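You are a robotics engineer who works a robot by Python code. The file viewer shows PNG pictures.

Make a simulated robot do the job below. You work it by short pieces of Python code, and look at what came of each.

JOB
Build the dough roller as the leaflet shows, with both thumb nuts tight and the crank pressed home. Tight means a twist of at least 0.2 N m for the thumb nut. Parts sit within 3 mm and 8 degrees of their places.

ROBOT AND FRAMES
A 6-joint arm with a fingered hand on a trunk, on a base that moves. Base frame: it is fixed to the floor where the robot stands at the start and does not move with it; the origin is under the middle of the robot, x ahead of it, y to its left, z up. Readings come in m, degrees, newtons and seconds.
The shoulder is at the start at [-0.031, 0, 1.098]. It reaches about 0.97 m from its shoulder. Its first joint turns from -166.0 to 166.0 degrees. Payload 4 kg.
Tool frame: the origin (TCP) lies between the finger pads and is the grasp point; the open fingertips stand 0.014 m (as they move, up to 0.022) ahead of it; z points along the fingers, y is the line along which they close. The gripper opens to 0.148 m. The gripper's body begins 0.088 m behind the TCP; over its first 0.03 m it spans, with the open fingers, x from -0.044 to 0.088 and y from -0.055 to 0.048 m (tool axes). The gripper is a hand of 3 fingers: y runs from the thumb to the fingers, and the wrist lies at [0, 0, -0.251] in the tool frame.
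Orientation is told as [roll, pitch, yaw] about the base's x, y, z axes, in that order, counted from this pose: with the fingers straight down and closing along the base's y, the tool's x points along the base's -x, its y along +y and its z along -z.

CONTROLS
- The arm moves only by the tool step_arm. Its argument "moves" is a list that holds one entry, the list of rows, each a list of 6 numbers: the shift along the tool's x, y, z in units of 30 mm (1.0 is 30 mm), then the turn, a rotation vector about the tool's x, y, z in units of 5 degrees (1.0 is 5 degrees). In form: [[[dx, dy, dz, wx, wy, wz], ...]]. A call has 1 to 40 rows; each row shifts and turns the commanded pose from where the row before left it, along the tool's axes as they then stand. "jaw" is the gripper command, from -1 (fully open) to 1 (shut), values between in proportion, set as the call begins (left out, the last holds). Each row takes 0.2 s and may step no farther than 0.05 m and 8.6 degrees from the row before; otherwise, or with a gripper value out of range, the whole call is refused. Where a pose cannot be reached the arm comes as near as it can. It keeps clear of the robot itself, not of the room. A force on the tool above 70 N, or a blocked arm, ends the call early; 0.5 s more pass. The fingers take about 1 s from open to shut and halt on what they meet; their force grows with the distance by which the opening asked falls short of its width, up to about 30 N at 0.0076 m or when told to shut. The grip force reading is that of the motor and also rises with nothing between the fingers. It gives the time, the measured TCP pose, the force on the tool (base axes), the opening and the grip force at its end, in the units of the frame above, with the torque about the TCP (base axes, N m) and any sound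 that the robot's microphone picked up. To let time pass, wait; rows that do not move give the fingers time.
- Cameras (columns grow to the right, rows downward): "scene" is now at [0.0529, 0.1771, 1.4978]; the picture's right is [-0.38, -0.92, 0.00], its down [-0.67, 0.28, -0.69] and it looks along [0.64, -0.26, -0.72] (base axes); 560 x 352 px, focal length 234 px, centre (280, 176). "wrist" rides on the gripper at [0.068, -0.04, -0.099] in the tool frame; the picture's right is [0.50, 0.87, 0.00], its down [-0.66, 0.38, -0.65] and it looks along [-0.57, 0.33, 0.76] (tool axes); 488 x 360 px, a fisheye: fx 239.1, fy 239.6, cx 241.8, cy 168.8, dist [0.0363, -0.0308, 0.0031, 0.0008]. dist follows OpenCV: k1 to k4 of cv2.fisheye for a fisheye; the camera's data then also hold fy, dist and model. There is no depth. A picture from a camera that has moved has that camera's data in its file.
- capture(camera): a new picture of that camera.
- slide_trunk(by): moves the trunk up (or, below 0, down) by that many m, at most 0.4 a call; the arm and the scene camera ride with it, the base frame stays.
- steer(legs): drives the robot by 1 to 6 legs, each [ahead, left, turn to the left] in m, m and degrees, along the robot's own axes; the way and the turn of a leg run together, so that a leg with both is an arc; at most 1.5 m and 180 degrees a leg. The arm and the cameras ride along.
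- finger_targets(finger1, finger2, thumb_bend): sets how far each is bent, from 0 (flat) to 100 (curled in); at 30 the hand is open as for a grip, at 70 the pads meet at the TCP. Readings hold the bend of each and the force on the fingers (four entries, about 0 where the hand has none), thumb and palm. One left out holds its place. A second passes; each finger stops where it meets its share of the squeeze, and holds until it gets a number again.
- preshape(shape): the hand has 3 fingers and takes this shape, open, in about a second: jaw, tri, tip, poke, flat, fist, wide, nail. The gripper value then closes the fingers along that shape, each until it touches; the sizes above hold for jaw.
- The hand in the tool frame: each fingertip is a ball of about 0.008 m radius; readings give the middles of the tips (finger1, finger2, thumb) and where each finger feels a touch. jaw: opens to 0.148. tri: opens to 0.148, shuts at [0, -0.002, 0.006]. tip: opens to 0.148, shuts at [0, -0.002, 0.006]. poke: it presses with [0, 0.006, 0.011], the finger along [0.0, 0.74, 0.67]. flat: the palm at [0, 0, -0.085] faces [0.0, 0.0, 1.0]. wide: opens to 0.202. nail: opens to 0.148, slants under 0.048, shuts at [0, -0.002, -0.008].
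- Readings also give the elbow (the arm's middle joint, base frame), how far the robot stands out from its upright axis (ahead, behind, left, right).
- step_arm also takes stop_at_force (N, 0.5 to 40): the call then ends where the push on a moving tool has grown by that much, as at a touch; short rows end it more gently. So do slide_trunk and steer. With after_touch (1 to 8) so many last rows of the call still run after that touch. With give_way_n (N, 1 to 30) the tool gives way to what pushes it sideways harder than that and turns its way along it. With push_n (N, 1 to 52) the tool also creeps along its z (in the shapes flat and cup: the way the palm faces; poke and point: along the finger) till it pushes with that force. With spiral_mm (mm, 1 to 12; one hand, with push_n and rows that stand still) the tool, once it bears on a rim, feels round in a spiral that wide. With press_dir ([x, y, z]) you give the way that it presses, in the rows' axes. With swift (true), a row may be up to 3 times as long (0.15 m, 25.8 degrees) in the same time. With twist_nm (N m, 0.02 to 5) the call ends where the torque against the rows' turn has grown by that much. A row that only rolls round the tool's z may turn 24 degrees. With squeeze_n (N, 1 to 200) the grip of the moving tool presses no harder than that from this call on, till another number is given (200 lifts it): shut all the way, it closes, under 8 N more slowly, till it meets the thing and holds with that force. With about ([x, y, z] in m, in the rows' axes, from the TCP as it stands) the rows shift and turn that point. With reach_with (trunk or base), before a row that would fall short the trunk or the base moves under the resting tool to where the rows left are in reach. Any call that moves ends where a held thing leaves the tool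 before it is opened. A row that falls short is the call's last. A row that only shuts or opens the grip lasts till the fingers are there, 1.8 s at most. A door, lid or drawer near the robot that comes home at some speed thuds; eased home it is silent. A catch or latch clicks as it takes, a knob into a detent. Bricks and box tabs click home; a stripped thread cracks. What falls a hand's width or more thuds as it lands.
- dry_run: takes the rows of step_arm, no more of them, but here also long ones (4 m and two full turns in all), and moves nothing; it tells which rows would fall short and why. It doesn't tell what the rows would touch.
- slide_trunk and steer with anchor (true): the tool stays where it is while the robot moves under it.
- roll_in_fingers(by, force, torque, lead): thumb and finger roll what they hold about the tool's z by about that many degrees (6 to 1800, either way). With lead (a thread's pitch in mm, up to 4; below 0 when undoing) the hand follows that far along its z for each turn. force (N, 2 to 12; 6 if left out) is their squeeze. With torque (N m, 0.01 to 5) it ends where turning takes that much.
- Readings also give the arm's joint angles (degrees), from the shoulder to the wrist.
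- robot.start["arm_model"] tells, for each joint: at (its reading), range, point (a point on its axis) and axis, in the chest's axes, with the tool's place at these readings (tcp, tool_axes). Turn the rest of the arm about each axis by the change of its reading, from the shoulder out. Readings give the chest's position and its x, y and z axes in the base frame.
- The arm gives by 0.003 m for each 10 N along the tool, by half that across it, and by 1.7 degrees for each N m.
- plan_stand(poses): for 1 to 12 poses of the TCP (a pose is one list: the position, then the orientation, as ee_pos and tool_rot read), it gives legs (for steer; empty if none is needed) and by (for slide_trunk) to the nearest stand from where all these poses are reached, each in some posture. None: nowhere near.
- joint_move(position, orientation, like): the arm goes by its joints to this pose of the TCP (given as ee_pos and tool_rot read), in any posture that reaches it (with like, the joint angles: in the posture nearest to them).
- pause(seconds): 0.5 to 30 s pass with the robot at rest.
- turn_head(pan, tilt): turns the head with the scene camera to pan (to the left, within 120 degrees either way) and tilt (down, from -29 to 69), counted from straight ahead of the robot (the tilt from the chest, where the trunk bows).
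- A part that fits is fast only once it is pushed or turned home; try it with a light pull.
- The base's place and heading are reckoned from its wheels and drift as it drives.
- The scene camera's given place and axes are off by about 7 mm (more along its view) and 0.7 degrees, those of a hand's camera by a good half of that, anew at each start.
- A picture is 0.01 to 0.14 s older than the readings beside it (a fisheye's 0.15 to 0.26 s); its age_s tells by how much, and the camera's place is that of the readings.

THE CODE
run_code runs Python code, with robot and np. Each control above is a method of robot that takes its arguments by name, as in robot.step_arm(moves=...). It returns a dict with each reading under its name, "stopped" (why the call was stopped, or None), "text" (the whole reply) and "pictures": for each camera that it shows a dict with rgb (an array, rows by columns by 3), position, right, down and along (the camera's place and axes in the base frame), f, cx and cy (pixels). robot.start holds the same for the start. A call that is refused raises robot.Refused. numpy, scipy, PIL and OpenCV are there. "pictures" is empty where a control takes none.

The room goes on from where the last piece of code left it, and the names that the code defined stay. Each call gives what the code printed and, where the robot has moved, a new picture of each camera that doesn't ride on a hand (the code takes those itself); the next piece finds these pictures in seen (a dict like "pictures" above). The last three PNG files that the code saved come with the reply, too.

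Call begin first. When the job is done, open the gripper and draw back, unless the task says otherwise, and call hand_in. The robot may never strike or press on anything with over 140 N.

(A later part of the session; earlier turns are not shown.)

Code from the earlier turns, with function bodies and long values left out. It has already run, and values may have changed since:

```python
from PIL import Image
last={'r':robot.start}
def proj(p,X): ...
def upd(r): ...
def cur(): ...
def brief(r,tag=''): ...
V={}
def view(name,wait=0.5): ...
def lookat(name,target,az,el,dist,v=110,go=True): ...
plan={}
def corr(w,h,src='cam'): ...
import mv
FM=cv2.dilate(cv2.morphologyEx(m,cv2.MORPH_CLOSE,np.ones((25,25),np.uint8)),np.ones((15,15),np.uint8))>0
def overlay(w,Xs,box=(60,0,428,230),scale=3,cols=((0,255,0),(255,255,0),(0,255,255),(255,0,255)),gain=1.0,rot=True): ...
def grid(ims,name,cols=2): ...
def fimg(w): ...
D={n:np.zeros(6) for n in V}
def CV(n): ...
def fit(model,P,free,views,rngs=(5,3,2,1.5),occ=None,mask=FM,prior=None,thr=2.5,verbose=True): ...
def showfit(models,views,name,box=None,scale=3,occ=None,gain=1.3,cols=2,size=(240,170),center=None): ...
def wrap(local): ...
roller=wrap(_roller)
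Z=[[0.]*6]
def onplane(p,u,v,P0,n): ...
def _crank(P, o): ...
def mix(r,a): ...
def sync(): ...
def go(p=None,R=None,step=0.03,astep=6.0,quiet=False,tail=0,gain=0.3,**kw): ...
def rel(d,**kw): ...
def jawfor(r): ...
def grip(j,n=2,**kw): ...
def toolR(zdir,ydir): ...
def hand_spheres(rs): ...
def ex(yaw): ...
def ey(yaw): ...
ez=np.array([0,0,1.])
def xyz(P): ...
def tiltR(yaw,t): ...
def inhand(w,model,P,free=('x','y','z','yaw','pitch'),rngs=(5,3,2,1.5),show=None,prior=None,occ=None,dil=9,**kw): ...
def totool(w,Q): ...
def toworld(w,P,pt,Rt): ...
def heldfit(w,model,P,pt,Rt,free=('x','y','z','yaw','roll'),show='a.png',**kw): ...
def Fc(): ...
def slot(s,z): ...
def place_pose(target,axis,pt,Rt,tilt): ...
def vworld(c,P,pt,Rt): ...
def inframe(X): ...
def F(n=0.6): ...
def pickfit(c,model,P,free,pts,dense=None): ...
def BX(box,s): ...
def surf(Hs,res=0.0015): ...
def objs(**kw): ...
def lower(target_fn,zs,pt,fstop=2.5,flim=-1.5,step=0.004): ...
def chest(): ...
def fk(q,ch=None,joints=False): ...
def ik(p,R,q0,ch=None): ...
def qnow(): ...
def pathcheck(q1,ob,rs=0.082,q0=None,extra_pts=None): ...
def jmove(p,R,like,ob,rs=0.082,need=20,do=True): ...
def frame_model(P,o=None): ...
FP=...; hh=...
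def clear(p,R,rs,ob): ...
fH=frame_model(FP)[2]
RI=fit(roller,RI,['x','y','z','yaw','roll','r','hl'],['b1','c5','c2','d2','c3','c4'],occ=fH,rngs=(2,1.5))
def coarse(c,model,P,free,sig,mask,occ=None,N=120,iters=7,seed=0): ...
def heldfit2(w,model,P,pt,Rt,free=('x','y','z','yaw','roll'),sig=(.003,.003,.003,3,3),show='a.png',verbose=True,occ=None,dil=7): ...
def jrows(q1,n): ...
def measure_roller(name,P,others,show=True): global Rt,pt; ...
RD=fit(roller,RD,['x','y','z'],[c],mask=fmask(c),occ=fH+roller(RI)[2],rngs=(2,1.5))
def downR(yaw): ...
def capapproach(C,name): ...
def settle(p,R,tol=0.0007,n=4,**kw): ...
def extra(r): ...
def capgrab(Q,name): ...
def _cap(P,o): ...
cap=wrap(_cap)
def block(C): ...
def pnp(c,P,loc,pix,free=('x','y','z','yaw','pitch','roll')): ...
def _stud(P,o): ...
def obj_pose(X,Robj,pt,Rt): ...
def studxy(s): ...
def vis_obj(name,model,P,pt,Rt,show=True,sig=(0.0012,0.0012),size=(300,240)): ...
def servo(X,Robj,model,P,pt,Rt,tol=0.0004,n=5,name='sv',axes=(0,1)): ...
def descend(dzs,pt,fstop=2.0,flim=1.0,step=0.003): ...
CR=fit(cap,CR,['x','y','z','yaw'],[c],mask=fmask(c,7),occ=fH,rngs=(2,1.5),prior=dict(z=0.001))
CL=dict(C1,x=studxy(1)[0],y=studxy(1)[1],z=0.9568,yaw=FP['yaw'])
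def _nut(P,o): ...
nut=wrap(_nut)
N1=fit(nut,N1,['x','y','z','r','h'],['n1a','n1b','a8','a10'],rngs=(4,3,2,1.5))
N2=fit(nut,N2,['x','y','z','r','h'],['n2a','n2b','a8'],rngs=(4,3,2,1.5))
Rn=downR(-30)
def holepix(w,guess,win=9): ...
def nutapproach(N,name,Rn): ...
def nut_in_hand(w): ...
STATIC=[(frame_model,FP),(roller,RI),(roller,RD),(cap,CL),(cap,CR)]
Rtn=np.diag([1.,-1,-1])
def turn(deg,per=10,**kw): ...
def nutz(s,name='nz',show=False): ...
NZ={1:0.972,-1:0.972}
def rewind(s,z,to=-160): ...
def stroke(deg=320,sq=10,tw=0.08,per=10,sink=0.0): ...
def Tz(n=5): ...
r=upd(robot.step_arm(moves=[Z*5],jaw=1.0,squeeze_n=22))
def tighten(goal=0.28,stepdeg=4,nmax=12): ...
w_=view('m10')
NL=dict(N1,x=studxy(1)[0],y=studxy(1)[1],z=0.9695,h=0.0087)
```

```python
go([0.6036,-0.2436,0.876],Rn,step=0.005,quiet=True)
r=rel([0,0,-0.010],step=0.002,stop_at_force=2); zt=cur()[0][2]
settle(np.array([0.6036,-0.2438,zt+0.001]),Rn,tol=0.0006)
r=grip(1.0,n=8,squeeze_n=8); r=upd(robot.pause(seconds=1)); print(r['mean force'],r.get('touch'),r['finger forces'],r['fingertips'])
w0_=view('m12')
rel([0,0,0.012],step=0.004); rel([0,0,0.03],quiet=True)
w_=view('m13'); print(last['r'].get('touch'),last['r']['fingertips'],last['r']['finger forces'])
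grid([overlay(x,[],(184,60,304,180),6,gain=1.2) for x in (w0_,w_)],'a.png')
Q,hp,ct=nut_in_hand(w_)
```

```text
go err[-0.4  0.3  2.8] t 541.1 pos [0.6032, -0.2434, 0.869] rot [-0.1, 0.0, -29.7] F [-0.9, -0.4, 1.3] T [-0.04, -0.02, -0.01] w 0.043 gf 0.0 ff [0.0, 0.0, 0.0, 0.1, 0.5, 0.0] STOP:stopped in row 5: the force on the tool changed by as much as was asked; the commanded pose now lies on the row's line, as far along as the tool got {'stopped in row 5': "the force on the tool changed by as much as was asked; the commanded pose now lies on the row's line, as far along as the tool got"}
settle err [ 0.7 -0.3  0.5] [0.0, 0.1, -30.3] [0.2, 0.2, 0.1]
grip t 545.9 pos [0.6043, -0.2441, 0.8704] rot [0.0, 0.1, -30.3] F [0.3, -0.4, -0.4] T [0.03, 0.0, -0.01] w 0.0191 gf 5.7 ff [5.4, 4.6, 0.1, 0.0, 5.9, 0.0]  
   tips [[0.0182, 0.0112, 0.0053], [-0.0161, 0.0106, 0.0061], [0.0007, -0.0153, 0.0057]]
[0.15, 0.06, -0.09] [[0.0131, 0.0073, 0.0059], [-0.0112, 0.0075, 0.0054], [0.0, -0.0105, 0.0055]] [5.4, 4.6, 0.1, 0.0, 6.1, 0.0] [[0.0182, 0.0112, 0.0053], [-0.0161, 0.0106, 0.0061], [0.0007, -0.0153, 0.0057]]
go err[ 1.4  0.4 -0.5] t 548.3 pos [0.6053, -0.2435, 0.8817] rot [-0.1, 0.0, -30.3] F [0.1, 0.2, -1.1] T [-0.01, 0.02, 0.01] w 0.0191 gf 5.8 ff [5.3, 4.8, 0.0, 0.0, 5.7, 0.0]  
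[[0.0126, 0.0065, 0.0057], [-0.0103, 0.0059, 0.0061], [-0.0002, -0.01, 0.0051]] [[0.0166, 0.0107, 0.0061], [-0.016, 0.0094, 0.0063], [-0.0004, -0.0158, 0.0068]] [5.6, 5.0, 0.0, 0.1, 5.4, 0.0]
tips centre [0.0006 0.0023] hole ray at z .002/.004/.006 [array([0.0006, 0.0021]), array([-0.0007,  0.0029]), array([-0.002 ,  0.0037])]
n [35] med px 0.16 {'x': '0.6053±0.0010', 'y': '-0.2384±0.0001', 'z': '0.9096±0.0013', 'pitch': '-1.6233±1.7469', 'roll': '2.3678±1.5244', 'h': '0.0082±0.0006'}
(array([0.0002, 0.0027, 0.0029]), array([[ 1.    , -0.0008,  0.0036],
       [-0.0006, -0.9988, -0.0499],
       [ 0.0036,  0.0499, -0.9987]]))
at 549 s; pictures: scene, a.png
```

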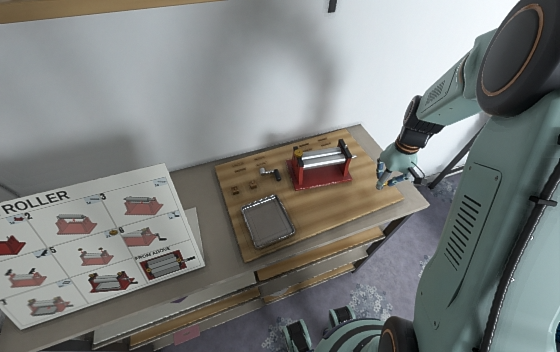

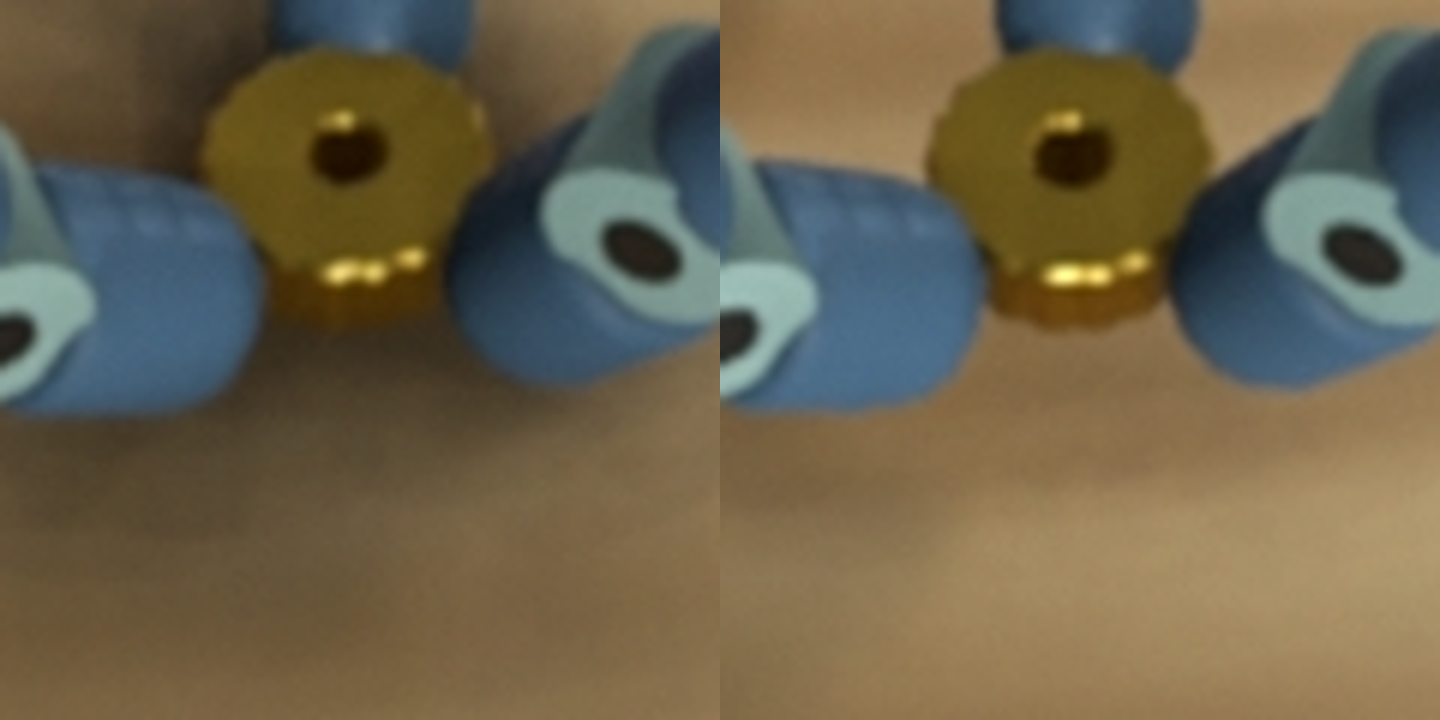

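```python
go([0.62,-0.2,1.005],quiet=True)
Rs=downR(55); p=studxy(-1)+1.005*ez; print(ik(p,Rs,[15,15,0,105,0,50,-160]))
go(p,Rs); print(qnow())
w_=view('m14'); Q,hp,ct=nut_in_hand(w_)
ptn=onplane(ct,*hp,[0,0,0.0026],ez); print(ptn)
go(studxy(-1)+0.990*ez-Rs@[ptn[0],ptn[1],0],Rs,step=0.006,stop_at_force=2)
d=servo(studxy(-1)+(0.989-0.0026)*ez,None,nut,N2,ptn,Rtn,tol=0.0004,n=6); print(d)
```

```text
(array([  17.8,   23.4,    0. ,   87.8,    3.1,   60.3, -164.1]), 0.0)
go err[ 0.3  0.2 -1.3] t 554.2 pos [0.7303, -0.1585, 1.0037] rot [0.1, 0.3, 55.0] F [0.0, 1.2, -0.3] T [-0.05, 0.04, 0.01] w 0.0182 gf 5.9 ff [5.7, 4.7, 0.0, 0.0, 5.5, 0.0]  
[  17.7   23.7    0.    87.7    2.8   60.4 -163.9]
tips centre [-0.0004  0.0022] hole ray at z .002/.004/.006 [array([0.0008, 0.0022]), array([-0.0005,  0.003 ]), array([-0.0018,  0.0038])]
n [33] med px 0.10 {'x': '0.7280±0.0001', 'y': '-0.1570±0.0010', 'z': '1.0006±0.0012', 'pitch': '0.6156±1.4646', 'roll': '1.8044±1.7880', 'h': '0.0080±0.0006'}
(array([0.    , 0.0028, 0.0031]), array([[ 0.9998, -0.0002,  0.0196],
       [ 0.0003, -0.9996, -0.0269],
       [ 0.0196,  0.0269, -0.9994]]))
[0.0004 0.0024 0.0026]
go err[-1.1  1.3  0.7] t 555.7 pos [0.7311, -0.1585, 0.9907] rot [0.1, 0.2, 54.9] F [0.2, -1.1, -0.8] T [0.02, -0.02, 0.04] w 0.0182 gf 5.2 ff [5.3, 5.0, 0.0, 0.0, 5.8, 0.1]  
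sv read [-0.0014 -0.0768  0.988 ] vis [-0.0003 -0.0782  0.9871] rot [  -0.3    0.1 -122.3] F [0.31, -0.04, -0.22]
[ 0.0003  0.0001 -0.0007]
at 556 s; pictures: scene, a.png
```

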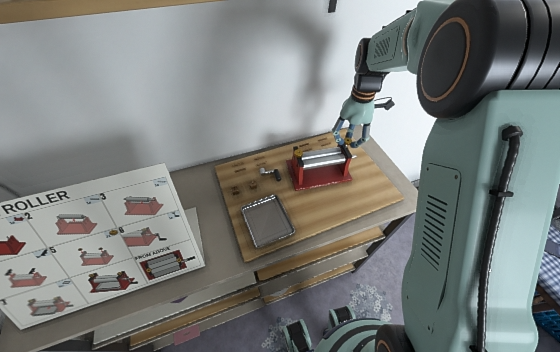

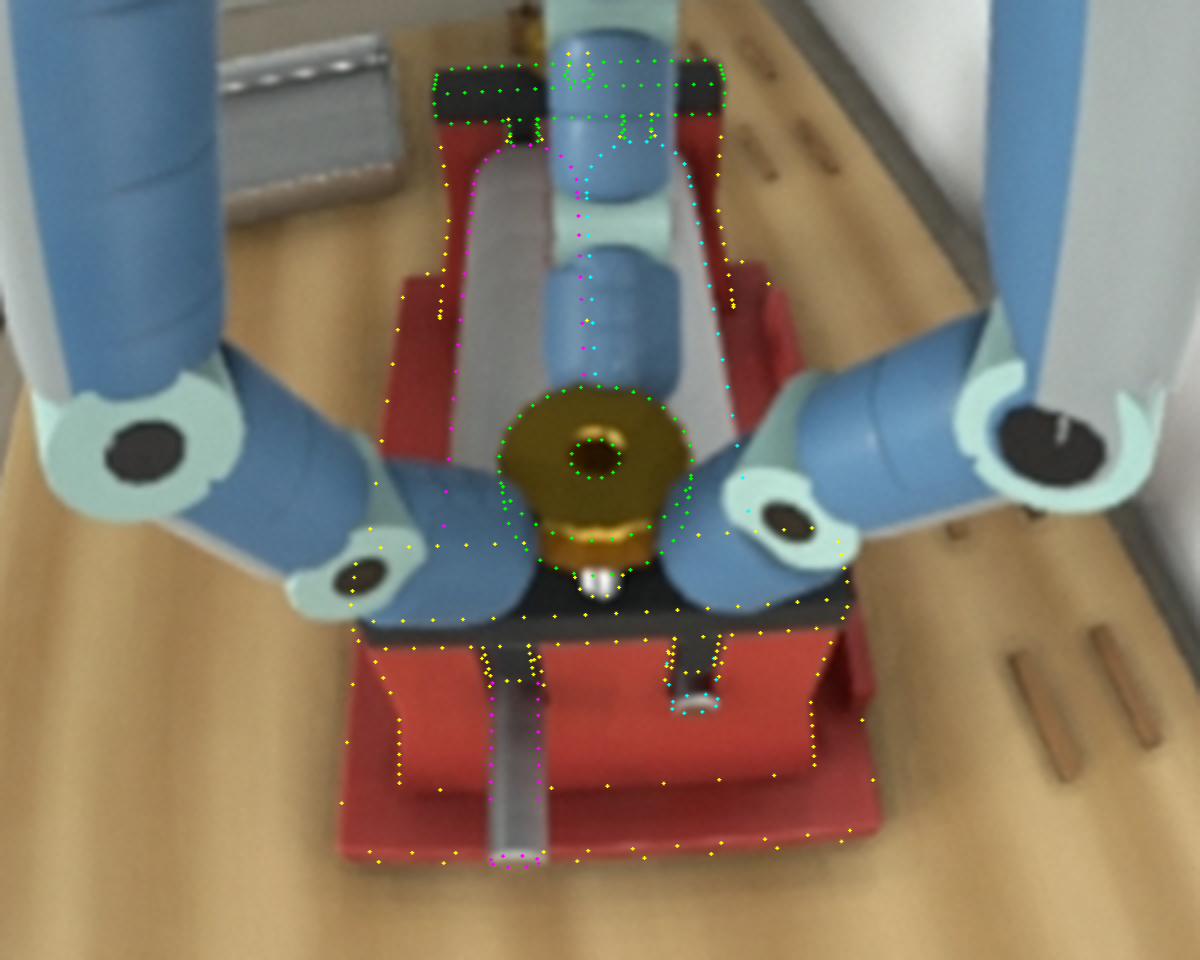

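```python
ptb=np.array([ptn[0],ptn[1],0.015])
descend([0.003,0.002,0.002,0.002,0.002,0.002],ptb,fstop=1.5,flim=0.6,step=0.001)
r=upd(robot.step_arm(moves=[Z*8],push_n=2.5)); brief(r); sync()
c,Qv=vis_obj('m15',nut,N2,ptn,Rtn,size=(200,160))
```

```text
[-0.0003 -0.0767  0.9728] [ 0.06 -0.42 -0.3 ] [-0.03  0.04 -0.02] 0.0205 [[0.0118, 0.007, 0.0061], [-0.0119, 0.0079, 0.0061], [-0.0001, -0.0095, 0.006]]
[-0.0015 -0.0776  0.9709] [-0.1   0.03 -0.56] [-0.03  0.    0.01] 0.0186 [[0.0117, 0.007, 0.0061], [-0.0113, 0.0072, 0.0065], [0.0005, -0.0099, 0.0054]]
go err[ 0.1 -0.1 -0.6] t 560.5 pos [0.7318, -0.1594, 0.9828] rot [0.1, 0.2, 54.9] F [0.7, -0.6, 0.2] T [0.0, 0.0, -0.02] w 0.0186 gf 5.5 ff [6.0, 4.3, 0.0, 0.0, 6.0, 0.1] STOP:stopped in row 2: the force on the tool changed by as much as was asked; the commanded pose now lies on the row's line, as far along as the tool got {'stopped in row 2': "the force on the tool changed by as much as was asked; the commanded pose now lies on the row's line, as far along as the tool got"}
[-0.0005 -0.0777  0.9679] [ 0.63 -0.35  0.47] [ 0.    0.   -0.01] 0.0179 [[0.0121, 0.0071, 0.0059], [-0.0123, 0.0066, 0.0058], [0.0, -0.0099, 0.007]]
 t 563.2 pos [0.732, -0.1597, 0.9766] rot [0.1, 0.2, 54.9] F [1.5, -0.3, -2.1] T [-0.06, -0.01, -0.01] w 0.0176 gf 5.5 ff [5.3, 4.2, 0.0, 0.1, 6.0, 0.0]  
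m15 read [-0.0003 -0.078   0.974 ] vis [-0.0001 -0.0779  0.9733] rot [  -0.2   -0.2 -122.2] F [1.58, -0.26, -1.23]
at 564 s; pictures: scene, a.png
```

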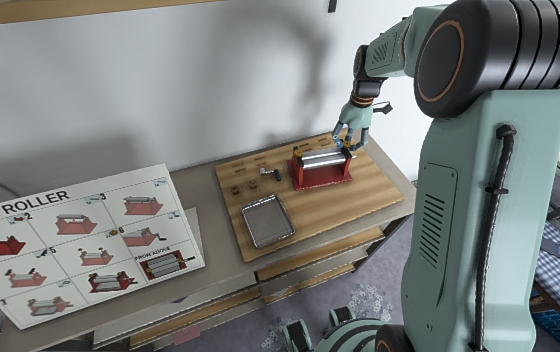

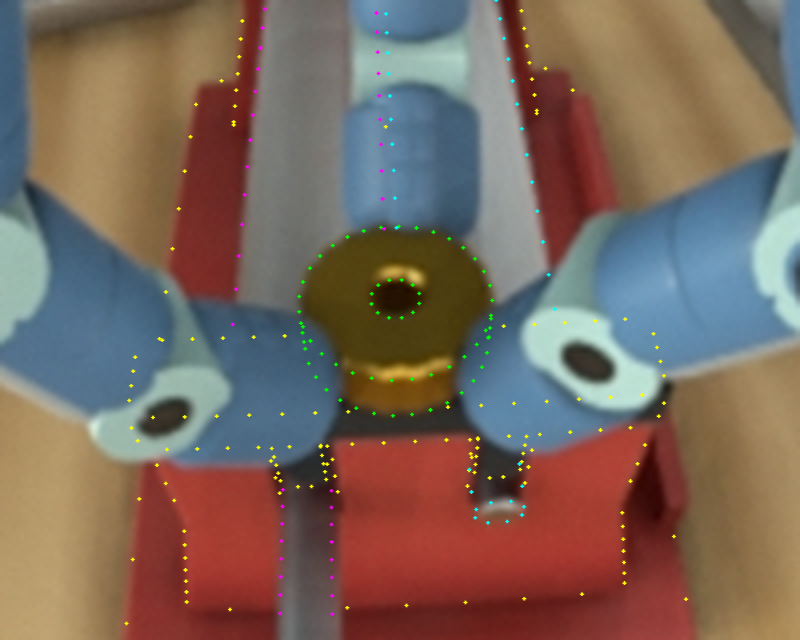

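```python
ab=[float(ptn[0]),float(ptn[1]),0.0]
for i in range(4):
    r=turn(80,push_n=2.5,twist_nm=0.1,about=ab)
    if r['stopped']: break
for i in range(4):
    r=rel([0,0,0.0009],gain=0,quiet=True); f_,t_=F(1.0); print(cur()[0],f_)
    if f_[2]<-1.5: break
NZ[-1]=0.973; nutz(-1,show=True);
```

```text
turn t 565.8 pos [0.7301, -0.161, 0.9747] rot [-0.3, -0.2, -24.8] F [2.5, -1.2, 2.7] T [0.0, 0.01, 0.05] w 0.0187 gf 8.7 ff [7.7, 8.4, 0.1, 0.1, 8.7, 0.1]  
   q6 -84.4 [[0.0114, 0.007, 0.0055], [-0.0119, 0.0067, 0.0061], [0.0, -0.0102, 0.0066]]
turn t 568.0 pos [0.7277, -0.1584, 0.9745] rot [0.1, -0.2, -104.8] F [1.3, 0.7, 3.1] T [0.07, 0.01, 0.05] w 0.0189 gf 8.0 ff [6.6, 6.4, 0.0, 0.0, 7.1, 0.0]  
   q6 -4.3 [[0.0121, 0.0076, 0.0062], [-0.0122, 0.0071, 0.0052], [-0.0001, -0.0099, 0.0057]]
turn t 570.0 pos [0.7298, -0.1563, 0.9751] rot [0.0, 0.0, 174.9] F [2.2, -0.4, 2.2] T [0.04, -0.02, 0.07] w 0.0199 gf 8.1 ff [8.6, 7.0, 0.0, 0.0, 8.2, 0.1]  
   q6 76.2 [[0.0132, 0.007, 0.0066], [-0.0101, 0.0066, 0.0056], [0.0006, -0.0097, 0.006]]
turn t 572.1 pos [0.7324, -0.1572, 0.9735] rot [0.1, 0.0, 95.1] F [3.8, -1.5, 1.6] T [0.0, -0.06, 0.05] w 0.0194 gf 8.3 ff [7.5, 6.1, 0.0, 0.1, 9.4, 0.0]  
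   q6 155.8 [[0.0124, 0.0067, 0.0067], [-0.011, 0.0059, 0.0052], [0.0004, -0.0107, 0.0064]]
[ 0.7327 -0.1574  0.9737] [ 1.29 -0.59  0.53]
[ 0.7323 -0.1582  0.9735] [ 2.76 -0.82 -1.68]
nut top 0.9733 tcp vis [ 0.0014 -0.0776  0.9748] read [ 0.0023 -0.0774  0.9735]
at 576 s; pictures: scene, a.png
```

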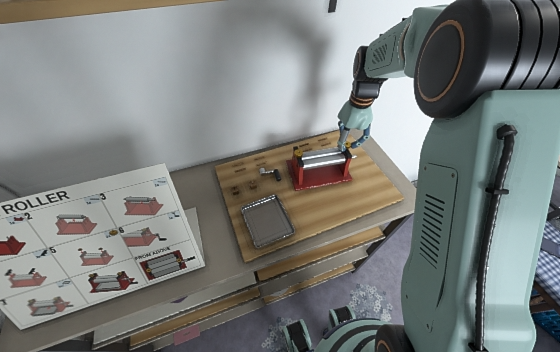

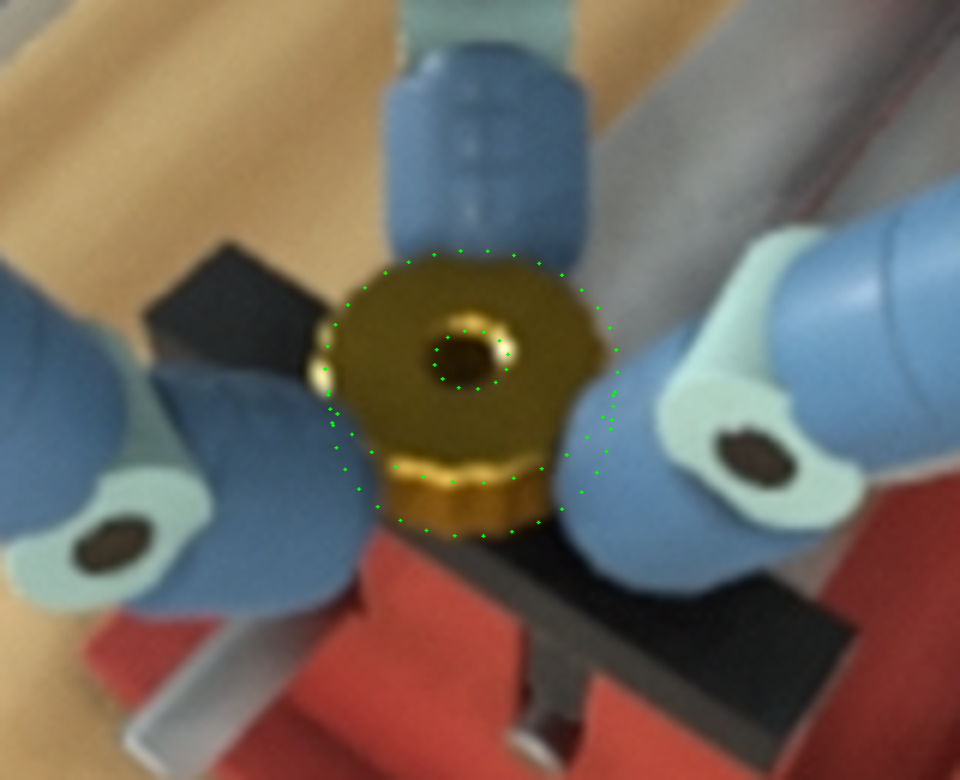

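```python
for k in range(6):
    if not rewind(-1,0.9742): break
    r=stroke(sink=0.0006)
    if r['stopped']: break
nutz(-1,show=True);
```

```text
nut top 0.9719 tcp vis [ 0.0023 -0.0787  0.9732] read [ 0.002  -0.0776  0.9741]
nut top 0.9718 tcp vis [ 0.0012 -0.0786  0.9743] read [ 0.0012 -0.0772  0.9742]
closed [-0.29, 0.0, 0.12] 7.0 [6.9, 6.1, 0.1, 0.0, 5.7, 0.1] [[0.0104, 0.0077, 0.0063], [-0.0108, 0.0069, 0.0056], [0.0006, -0.0116, 0.0042]]
stroke t 592.5 pos [0.7313, -0.1597, 0.9748] rot [0.1, 0.1, 91.0] F [-1.6, -0.2, 1.4] T [-0.07, -0.02, 0.02] w 0.0201 gf 6.6 ff [6.1, 6.6, 0.1, 0.0, 3.7, 0.0]  
   q6 159.8 [[0.0116, 0.0057, 0.0055], [-0.0107, 0.0075, 0.0039], [-0.0018, -0.0115, 0.0058]]
nut top 0.9709 tcp vis [ 0.0017 -0.0787  0.9732] read [ 0.0014 -0.0784  0.974 ]
nut top 0.9708 tcp vis [ 0.0007 -0.0785  0.974 ] read [-0.0003 -0.0776  0.9757]
closed [-0.27, 0.37, 0.1] 6.8 [6.1, 6.1, 0.1, 0.1, 5.1, 0.0] [[0.011, 0.0065, 0.005], [-0.0116, 0.0062, 0.0059], [0.0001, -0.0124, 0.0041]]
stroke t 609.6 pos [0.7298, -0.1579, 0.9752] rot [0.1, -0.2, 90.9] F [-1.2, -0.2, -0.2] T [0.0, 0.01, 0.0] w 0.0226 gf 9.2 ff [7.7, 8.7, 0.0, 0.1, 7.4, 0.0]  
   q6 159.8 [[0.0103, 0.007, 0.0059], [-0.0114, 0.0062, 0.0058], [0.0004, -0.0121, 0.004]]
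nut top 0.9702 tcp vis [ 0.0012 -0.0781  0.9724] read [ 0.0009 -0.0772  0.9735]
nut top 0.9703 tcp vis [ 0.0012 -0.0783  0.9744] read [ 0.0003 -0.0782  0.9745]
closed [-0.24, -0.28, 0.19] 7.2 [7.2, 6.6, 0.1, 0.0, 5.9, 0.1] [[0.0114, 0.0077, 0.0056], [-0.0116, 0.0076, 0.0058], [0.001, -0.0123, 0.0059]]
stroke t 627.6 pos [0.7302, -0.1586, 0.9742] rot [-0.1, 0.3, 90.6] F [-0.7, 1.0, -0.5] T [0.02, -0.01, 0.02] w 0.022 gf 7.3 ff [6.3, 6.2, 0.1, 0.0, 4.5, 0.1]  
   q6 160.5 [[0.0114, 0.0081, 0.0058], [-0.0113, 0.0068, 0.0062], [0.001, -0.0114, 0.0047]]
nut top 0.9695 tcp vis [ 0.0011 -0.0777  0.9744] read [ 0.0006 -0.077   0.9745]
nut top 0.9695 tcp vis [ 0.0011 -0.0777  0.9745] read [ 0.0005 -0.0769  0.9745]
nut top 0.9694 tcp vis [ 0.0008 -0.0788  0.9744] read [ 0.0005 -0.078   0.9748]
closed [-0.29, 0.88, 0.17] 9.8 [9.3, 10.8, 0.1, 0.1, 8.2, 0.1] [[0.0107, 0.0051, 0.0058], [-0.0119, 0.0065, 0.0062], [-0.0012, -0.0125, 0.0047]]
stroke t 643.9 pos [0.7306, -0.1582, 0.9742] rot [-0.1, 0.1, -149.2] F [-1.1, 0.3, 0.5] T [0.02, 0.01, 0.07] w 0.0197 gf 10.3 ff [9.3, 9.8, 0.0, 0.0, 9.2, 0.0] STOP:stopped in row 21: the torque grew by the amount asked; the commanded pose is now the measured one {'stopped in row 21': 'the torque grew by the amount asked; the commanded pose is now the measured one'}
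   q6 39.9 [[0.011, 0.006, 0.0056], [-0.0113, 0.0072, 0.0061], [-0.0008, -0.0121, 0.0058]]
nut top 0.9705 tcp vis [-0.0003 -0.0776  0.9748] read [ 0.0006 -0.0775  0.9742]
at 644 s; pictures: scene, a.png
```

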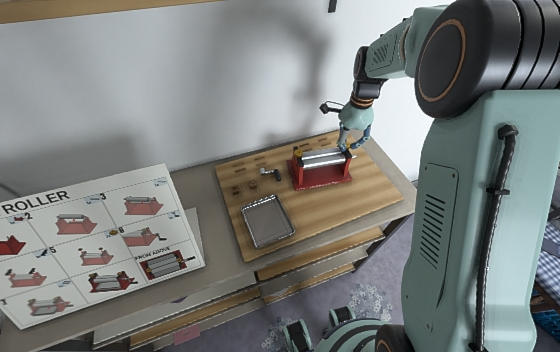

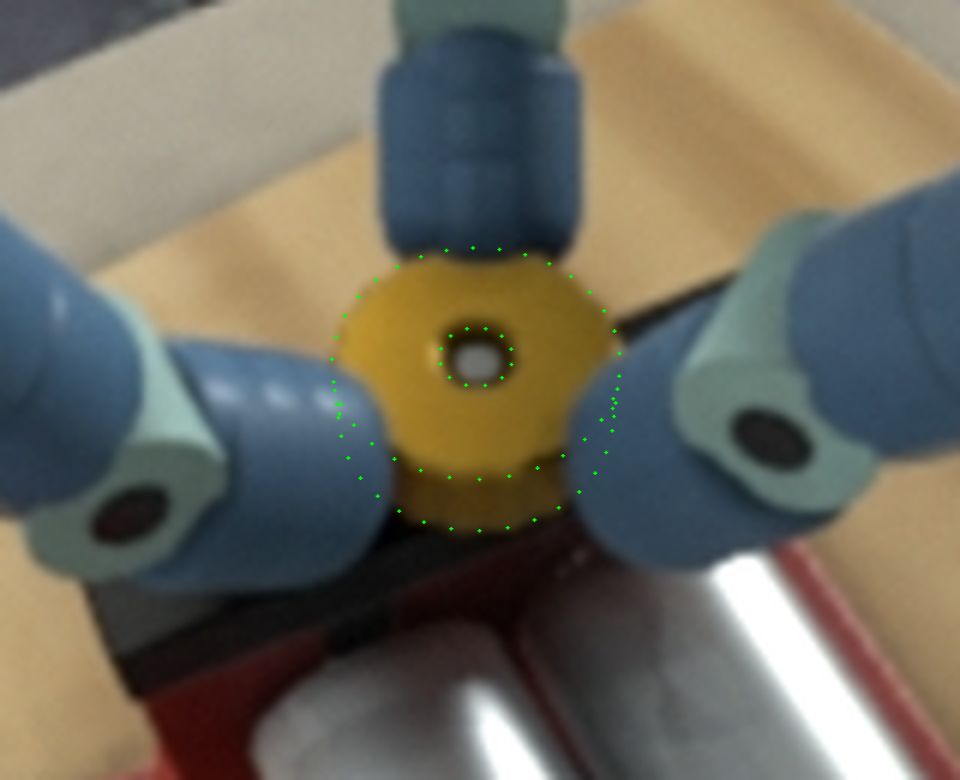

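```python
rewind(-1,0.9733,to=0)
r=upd(robot.step_arm(moves=[Z*8],jaw=1.0,squeeze_n=22)); brief(r); print(r.get('touch'),Tz())
tighten(goal=0.285,stepdeg=7,nmax=14)
print(Tz(8))
c=nutz(-1,show=False)
showfit(STATIC,[corr(V['nz'],hh,'tool')],'a.png',box=(40,0,448,260),scale=3,cols=1,gain=1.5)
```

```text
nut top 0.9704 tcp vis [-0.0004 -0.0789  0.9735] read [-0.0003 -0.0795  0.9741]
nut top 0.9702 tcp vis [-0.0009 -0.0779  0.9735] read [-0.0009 -0.0773  0.9725]
 t 652.3 pos [0.7286, -0.1579, 0.9711] rot [-0.2, 0.1, -109.2] F [0.8, 2.7, 0.3] T [0.01, -0.03, -0.08] w 0.0205 gf 22.4 ff [20.8, 19.0, 0.1, 0.1, 19.7, 0.0]  
[[0.0116, 0.0058, 0.0065], [-0.0109, 0.007, 0.0041], [-0.0014, -0.0131, 0.0058]] (array([ 0.02 , -0.028, -0.092]), array([ 0.272,  1.89 , -0.176]))
6.7 T [ 0.005 -0.01   0.098] F [-1.3  0.7 -3.4] [19.0, 17.9, 0.0, 0.0, 19.0, 0.0] [[0.0125, 0.0061, 0.0068], [-0.0093, 0.0077, 0.0054], [0.0004, -0.012, 0.006]] 
13.6 T [-0.01  -0.002  0.148] F [-0.3  0.7 -1. ] [19.0, 19.6, 0.0, 0.0, 18.7, 0.0] [[0.0116, 0.0063, 0.0065], [-0.011, 0.0066, 0.0046], [-0.0007, -0.0118, 0.0049]] 
20.7 T [ 0.028 -0.04   0.18 ] F [ 2.3  1.8 -0.5] [20.7, 18.8, 0.0, 0.1, 18.1, 0.0] [[0.0115, 0.0064, 0.0063], [-0.0109, 0.0061, 0.004], [-0.0004, -0.0121, 0.0057]] 
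27.6 T [-0.002  0.     0.173] F [-0.8  0.1 -0.6] [19.0, 20.1, 0.0, 0.0, 19.1, 0.0] [[0.0108, 0.0059, 0.0059], [-0.0114, 0.0067, 0.0054], [0.0002, -0.0121, 0.0054]] 
34.7 T [-0.018  0.     0.202] F [-0.7  0.3 -1.1] [19.3, 19.9, 0.0, 0.0, 19.7, 0.0] [[0.0114, 0.0064, 0.0056], [-0.0106, 0.0057, 0.0053], [0.0003, -0.0111, 0.0047]] 
41.6 T [ 0.015 -0.028  0.218] F [ 1.9  0.3 -3.2] [20.2, 18.7, 0.0, 0.1, 18.1, 0.1] [[0.0111, 0.0062, 0.006], [-0.0113, 0.0061, 0.0049], [0.0005, -0.0114, 0.0049]] 
48.4 T [-0.01  -0.005  0.238] F [-0.8  0.2 -1. ] [19.7, 19.7, 0.1, 0.0, 19.4, 0.1] [[0.0123, 0.0066, 0.0057], [-0.0107, 0.0061, 0.0047], [0.0006, -0.0116, 0.0045]] 
55.3 T [ 0.022 -0.007  0.26 ] F [-0.7  0.1 -0.8] [19.3, 19.7, 0.1, 0.0, 19.7, 0.0] [[0.0113, 0.0065, 0.0064], [-0.0112, 0.0057, 0.005], [0.0002, -0.0121, 0.0055]] 
62.2 T [-0.018 -0.012  0.288] F [ 2.  -0.6 -0.2] [21.0, 19.4, 0.1, 0.1, 19.2, 0.0] [[0.0107, 0.0061, 0.0063], [-0.0105, 0.0057, 0.0057], [0.0005, -0.0124, 0.0049]] 
(array([-0.0112, -0.0175,  0.2863]), array([ 2.0288, -0.4338, -0.5425]))
nut top 0.9707 tcp vis [-0.0006 -0.0777  0.9736] read [-0.0008 -0.0769  0.9733]
at 686 s; pictures: scene, a.png
```

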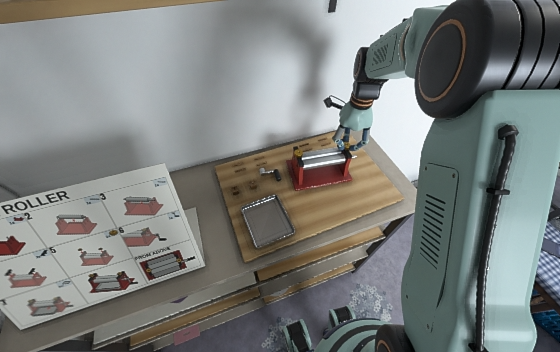

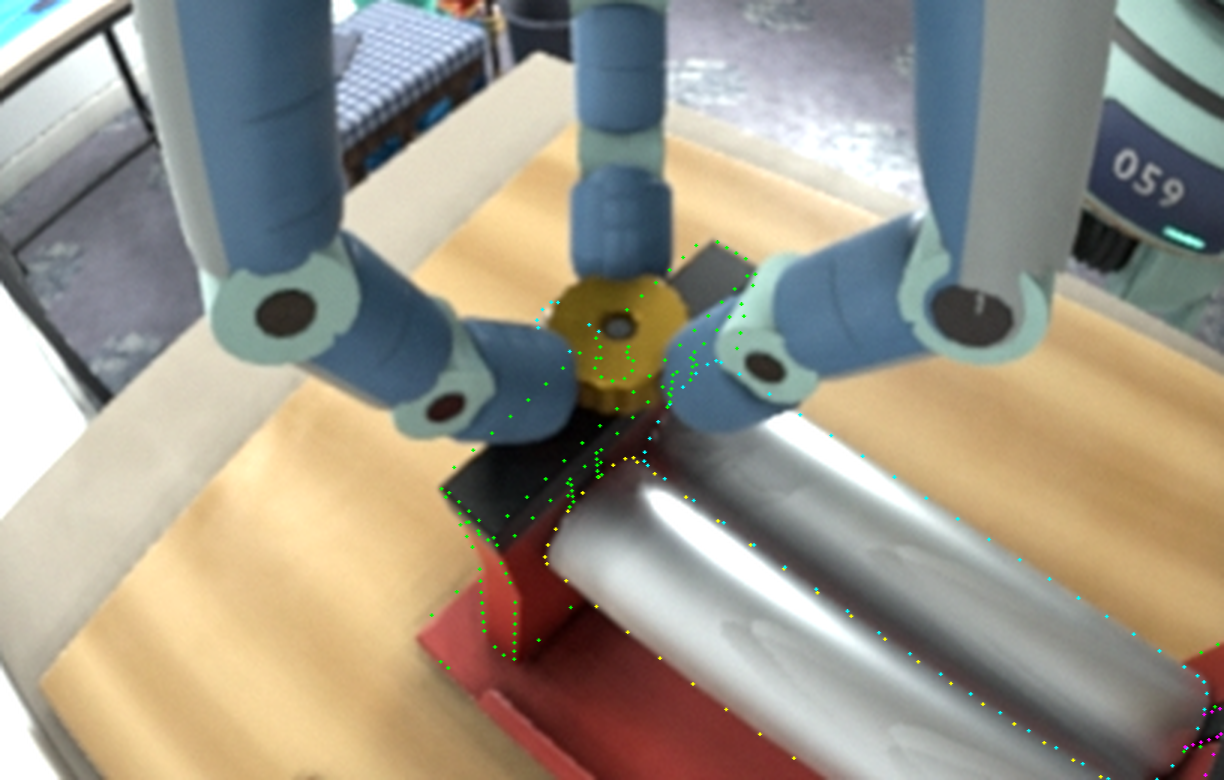

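```python
grip(jawfor(0.030),n=5); sync()
rel([0,0,0.04],step=0.01,stop_at_force=3,quiet=True)
NR=dict(NL,x=studxy(-1)[0],y=studxy(-1)[1])
OF=objs(f=(frame_model,FP),i=(roller,RI),d=(roller,RD),cl=(cap,CL),cr=(cap,CR),nl=(nut,NL),nr=(nut,NR))
upd(robot.preshape(shape='jaw'))
Kc=[0.765,0.09,0.864]
for nm,az,el,ds in (('k_a',-170,58,0.20),('k_b',-120,55,0.19),('k_c',-60,55,0.18),('k_d',0,62,0.18)):
    plan[nm]=lookat(nm,np.array(Kc)+[0,0.012,0],az,el,ds,v=85); print(clear(*plan[nm],0.082,OF),ik(*plan[nm],[-10,25,0,90,0,50,-az-45]))
```

```text
grip t 688.9 pos [0.7299, -0.1576, 0.9736] rot [-0.2, -0.1, -171.8] F [0.6, 0.8, 0.0] T [0.02, 0.03, 0.04] w 0.0446 gf 0.1 ff [0.0, 0.0, 0.0, 0.0, 0.0, 0.1]  
   tips [[0.0267, 0.0148, 0.006], [-0.0258, 0.0152, 0.0061], [-0.0001, -0.0306, 0.0062]]
k_a [0.7751 0.1049 0.9531] [  6. -10. 159.] tipz [0.939 0.963 0.939] wall 0.044 wrist [0.82 0.11 1.2 ] every row is in reach
{'f': (53.4, 14), 'i': (68.4, 14), 'd': (84.2, 29), 'cl': (53.3, 14), 'cr': (193.5, 14), 'nl': (77.9, 11), 'nr': (199.9, 14), 'board': 74.7, 'wall': 4.9} (array([-10.6,  39.3,   0. ,  68.6,  -1.5,  74.6, 121.3]), 0.0)
k_b [0.7687 0.1107 0.9442] [   7.  -12. -151.] tipz [0.928 0.958 0.928] wall 0.067 wrist [0.8  0.16 1.19] every row is in reach
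{'f': (28.3, 29), 'i': (41.7, 29), 'd': (34.6, 29), 'cl': (25.4, 29), 'cr': (181.7, 29), 'nl': (20.8, 29), 'nr': (175.5, 29), 'board': 63.8, 'wall': 41.9} (array([-15.8,  38.4,   0. ,  72.8, -12.9,  71.1,  81.2]), 0.0)
k_c [0.7622 0.1046 0.936 ] [  7. -12. -91.] tipz [0.92 0.95 0.92] wall 0.105 wrist [0.73 0.16 1.18] every row is in reach
{'f': (31.8, 29), 'i': (48.6, 29), 'd': (74.4, 29), 'cl': (30.9, 29), 'cr': (180.8, 29), 'nl': (51.8, 26), 'nr': (183.0, 29), 'board': 55.6, 'wall': 86.0} (array([-17.1,  29.5,   0. ,  91.5, -21.8,  49.4,  31.1]), 0.0)
k_d [0.7702 0.1009 0.9359] [  4.  -6. -30.] tipz [0.925 0.94  0.925] wall 0.065 wrist [0.74 0.1  1.18] every row is in reach
{'f': (15.7, 44), 'i': (21.0, 44), 'd': (13.0, 44), 'cl': (16.8, 44), 'cr': (172.3, 44), 'nl': (16.7, 38), 'nr': (168.4, 43), 'board': 60.4, 'wall': 43.4} (array([-11. ,  28. ,   0. ,  92.8,  -4.5,  43.5, -46.1]), 0.0)
at 692 s; pictures: scene
```

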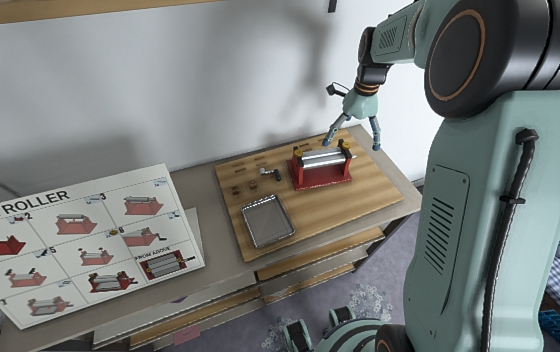

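```python
plan['k_a']=(plan['k_a'][0]+[-0.035,0.01,0],plan['k_a'][1])
for nm in ('k_b','k_c','k_d'): plan[nm]=(plan[nm][0]+[-0.005,0.008,0],plan[nm][1])
go([0.72,0.11,1.015],quiet=True,jaw=jawfor(0.07))
for nm in ('k_a','k_b','k_c','k_d'):
    p,R=plan[nm]; print(nm,clear(p,R,0.07,OF))
    go([p[0],p[1],1.0],R,quiet=True); r=go(p,R,quiet=True,step=0.02); view(nm); fimg(V[nm]); D[nm]=np.zeros(6); go([p[0],p[1],1.0],R,quiet=True)
ims=[]
for nm in ('k_a','k_b','k_c','k_d'):
    c=CV(nm); q=proj(c,Kc)[0].astype(int); y0=max(q[1]-60,0); ims.append(overlay(c,[],(q[0]-70,y0,q[0]+70,y0+120),5,gain=1.3))
grid(ims,'a.png')
```

```text
k_a {'f': (49.7, 14), 'i': (52.6, 14), 'd': (70.6, 14), 'cl': (49.1, 14), 'cr': (204.8, 14), 'nl': (57.4, 12), 'nr': (203.5, 14), 'board': 75.9, 'wall': 39.2}
k_b {'f': (45.2, 29), 'i': (53.5, 29), 'd': (47.8, 29), 'cl': (43.4, 29), 'cr': (199.8, 29), 'nl': (38.7, 29), 'nr': (193.6, 29), 'board': 65.3, 'wall': 46.3}
k_c {'f': (43.0, 29), 'i': (51.7, 29), 'd': (73.4, 29), 'cl': (42.0, 29), 'cr': (197.1, 29), 'nl': (54.9, 27), 'nr': (196.9, 29), 'board': 57.1, 'wall': 97.3}
k_d {'f': (34.1, 44), 'i': (36.2, 44), 'd': (31.3, 44), 'cl': (34.2, 39), 'cr': (190.3, 42), 'nl': (29.8, 37), 'nr': (184.7, 38), 'board': 61.1, 'wall': 59.7}
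at 713 s; pictures: scene, a.png
```

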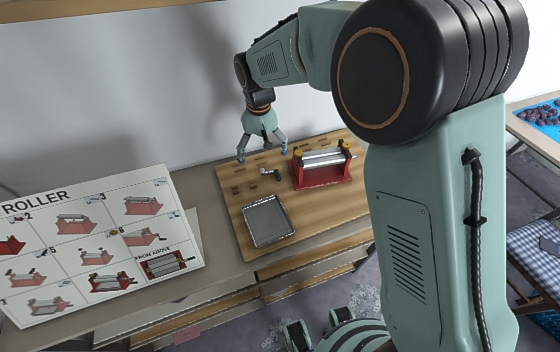

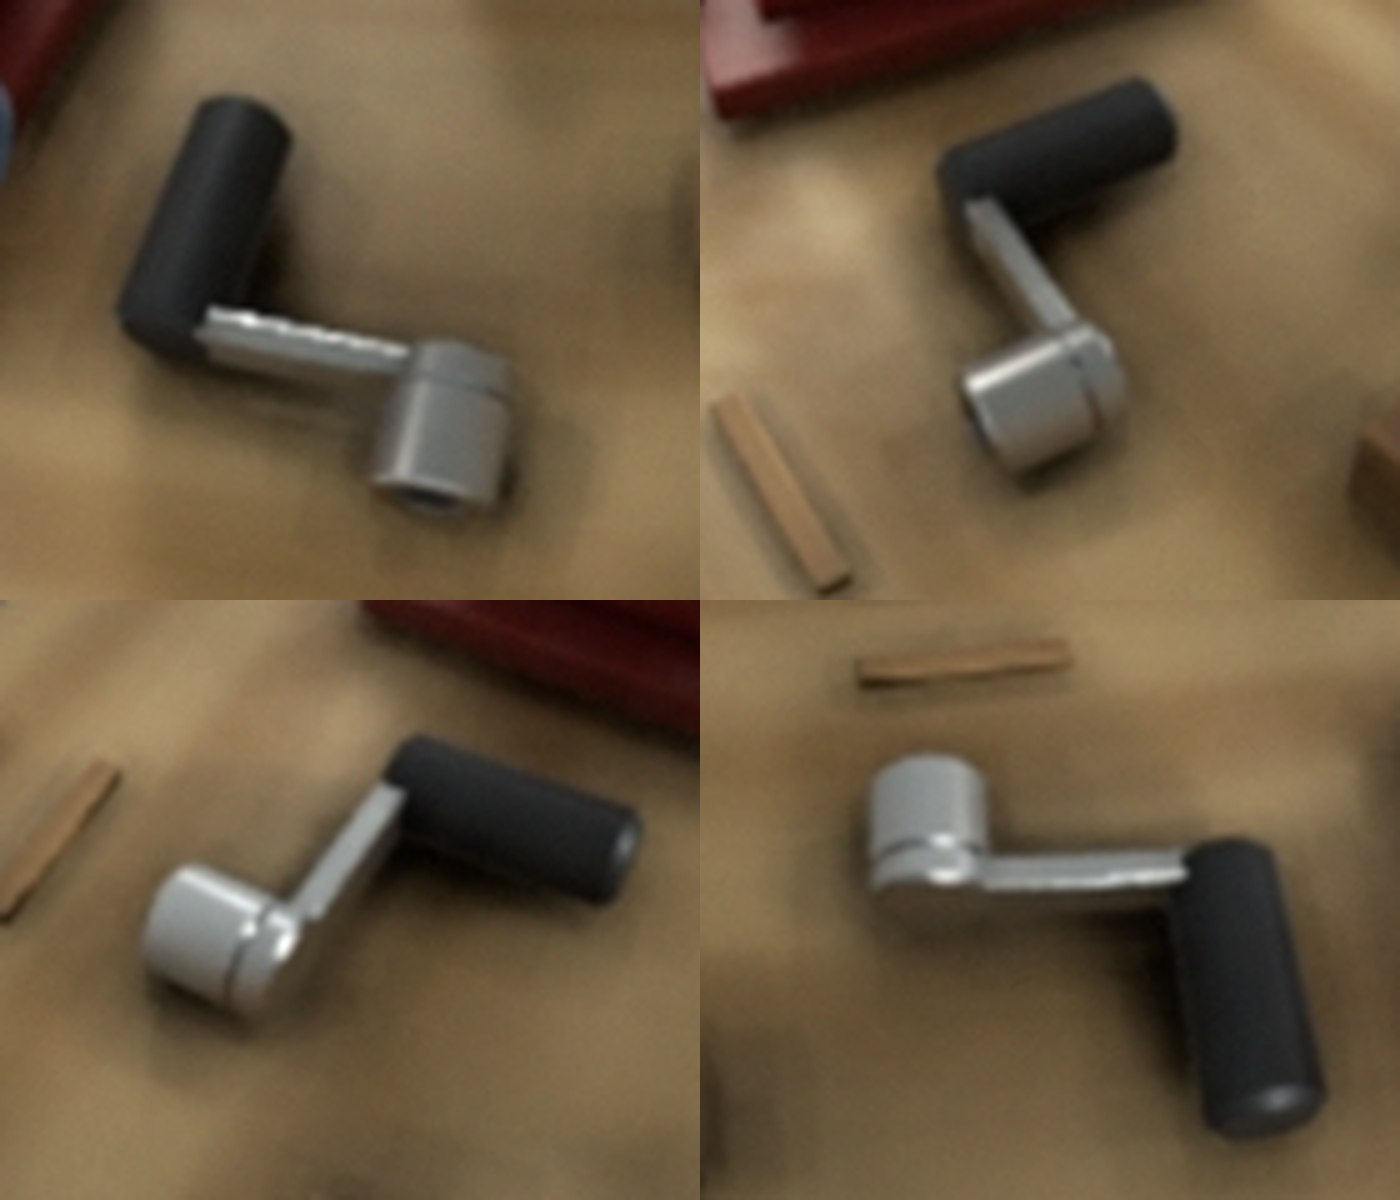

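```python
def _crank(P,o):
    # local x: hub axis (0 at the hub's back, hl at the socket mouth); arm along -y
    r,hl,a,rh,gl,ta,aw,hx=[P[k] for k in('r','hl','a','rh','gl','ta','aw','hx')]
    L=mv.sil((0,0,0),(hl,0,0),r,o,8,0.1)+[mv.circ((hl,0,0),(1,0,0),r*0.98,18),mv.circ((0,0,0),(1,0,0),r*0.98,18)]
    L+=mv.sil((hx,-a,0),(-gl,-a,0),rh,o,14,0.08)+[mv.circ((-gl,-a,0),(1,0,0),rh*0.95,16),mv.circ((hx,-a,0),(1,0,0),rh*0.95,16)]
    for x in (0,ta):
        for z in (aw,-aw): L.append(mv.seg((x,-r-0.001,z),(x,-a+rh+0.001,z),6,0.08))
    return L,[mv.cylv((0,0,0),(hl,0,0),r*0.99),mv.cylv((hx,-a,0),(-gl,-a,0),rh*0.97),mv.boxv((0,-a,-aw),(ta,0,aw))]
crank=wrap(_crank)
K=dict(x=0.7645,y=0.1055,z=0.8638,yaw=2.4,roll=0.,pitch=0.,r=0.009,hl=0.021,a=0.045,rh=0.0085,gl=0.038,ta=0.005,aw=0.005,hx=0.004)
vs=['k_a','k_b','k_c','k_d','e3','a6','a7','k1']
for n in vs: fimg(V[n])
K=fit(crank,K,['x','y','z','yaw','roll','pitch','r','hl','a','rh','gl','ta','aw','hx'],[CV(n) for n in vs[:7]],rngs=(4,3,2,1.5,1.5),occ=fH,mask=FM,prior=dict(pitch=2,roll=2))
showfit([(crank,K)],vs[:4],'a.png',scale=5,size=(140,120))
```

```text
n [97, 88, 97, 102, 87, 89, 95] med px 0.38 {'x': '0.7641±0.0001', 'y': '0.1069±0.0001', 'z': '0.8635±0.0002', 'yaw': '0.4826±0.1904', 'roll': '1.3403±0.3357', 'pitch': '1.8127±0.3633', 'r': '0.0089±0.0001', 'hl': '0.0220±0.0001', 'a': '0.0451±0.0001', 'rh': '0.0091±0.0001', 'gl': '0.0366±0.0002', 'ta': '0.0052±0.0001', 'aw': '0.0050±0.0002', 'hx': '0.0052±0.0002'}
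at 713 s; pictures: a.png
```

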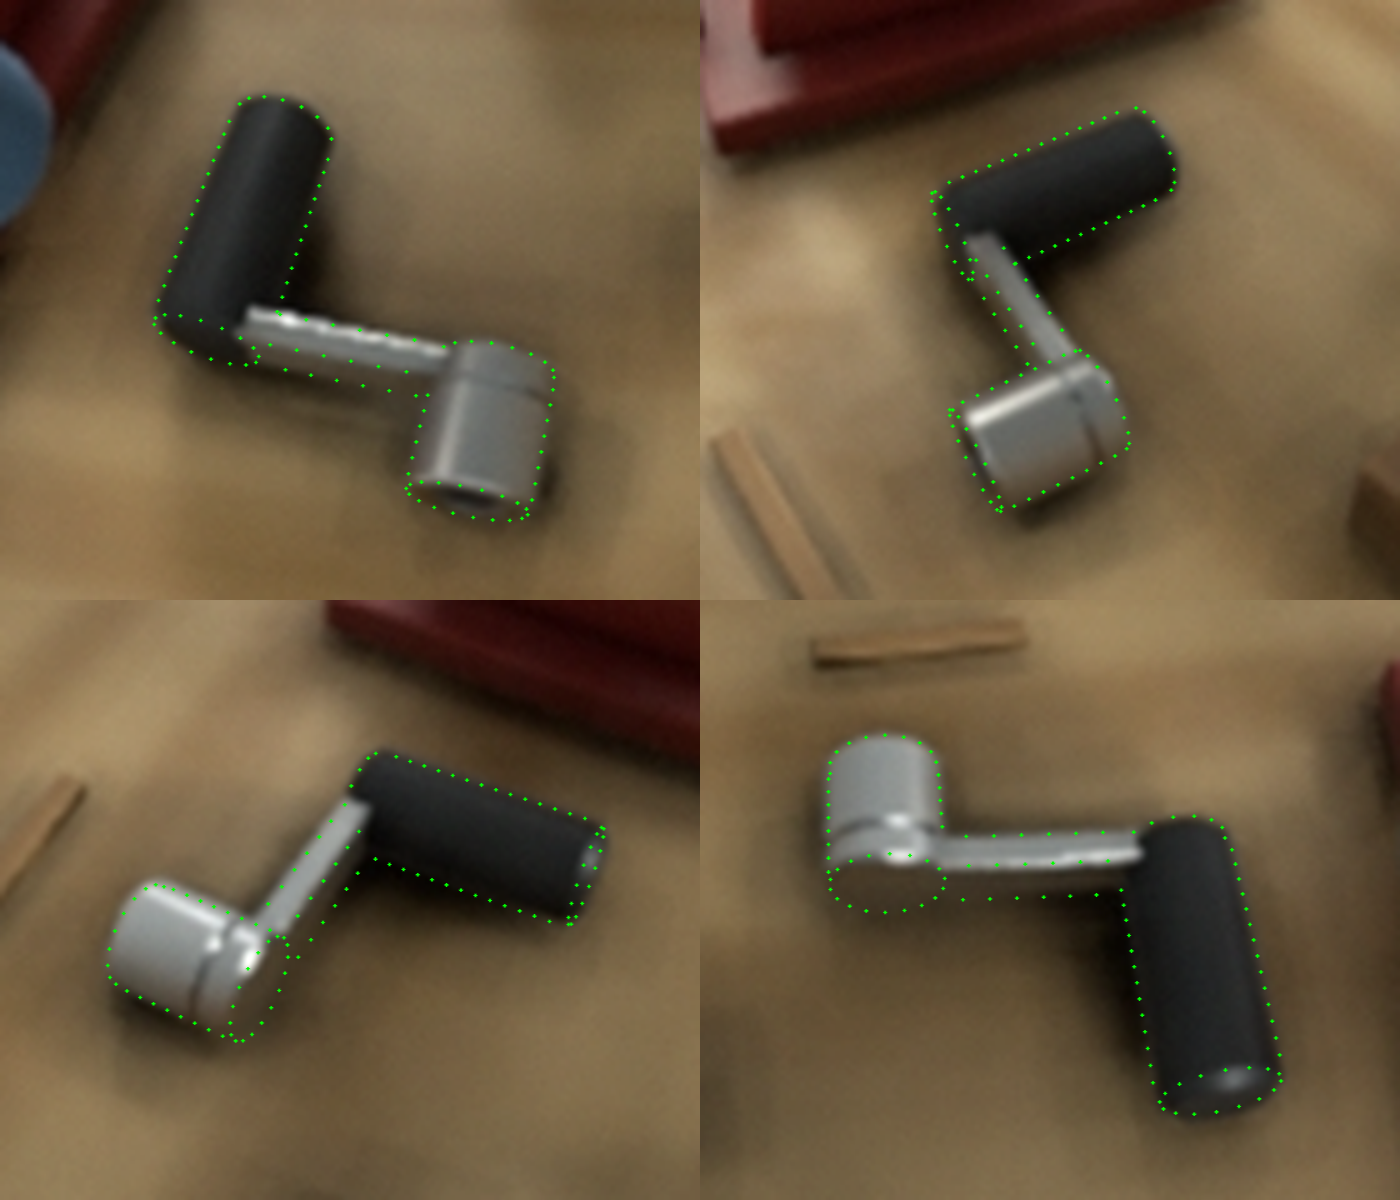

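```python
K.update(pitch=0.,roll=0.,hl=0.0215,r=0.009,rh=0.009,z=0.8635)
K=fit(crank,K,['x','y','yaw'],[CV(n) for n in vs[:7]],rngs=(2,1.5),occ=fH,mask=FM)
Rk=downR(K['yaw']); hubg=xyz(K)+0.0135*ex(K['yaw'])
pg=hubg+Rk@[0,0.013,-0.0065]; print(pg)
go(pg+[0,0,0.10],Rk,quiet=True,jaw=jawfor(0.034))
r=upd(robot.finger_targets(finger1=68,finger2=68)); print(r['bend'],r['fingertips'],r['gripper_width'])
go(pg+[0,0,0.025],Rk,step=0.015,quiet=True)
w_=view('q1'); print(last['r']['fingertips']); Q=inhand(w_,crank,K,('x','y','yaw'),rngs=(3,2,1.5),show='a.png',dil=5)
```

```text
n [92, 87, 97, 99, 86, 91, 95] med px 0.43 {'x': '0.7643±0.0001', 'y': '0.1070±0.0000', 'yaw': '0.3061±0.1040'}
[0.7777 0.12   0.87  ]
[67.0, 67.0, 56.0] [[0.0108, 0.0053, 0.0054], [-0.0108, 0.0063, 0.0055], [0.0003, -0.034, 0.0059]] 0.0269
[[0.0106, 0.0063, 0.0057], [-0.0108, 0.0063, 0.0055], [0.0003, -0.034, 0.0059]]
n [87] med px 0.42 {'x': '0.7638±0.0001', 'y': '0.1062±0.0001', 'yaw': '-0.3058±0.1816'}
at 718 s; pictures: scene, a.png
```

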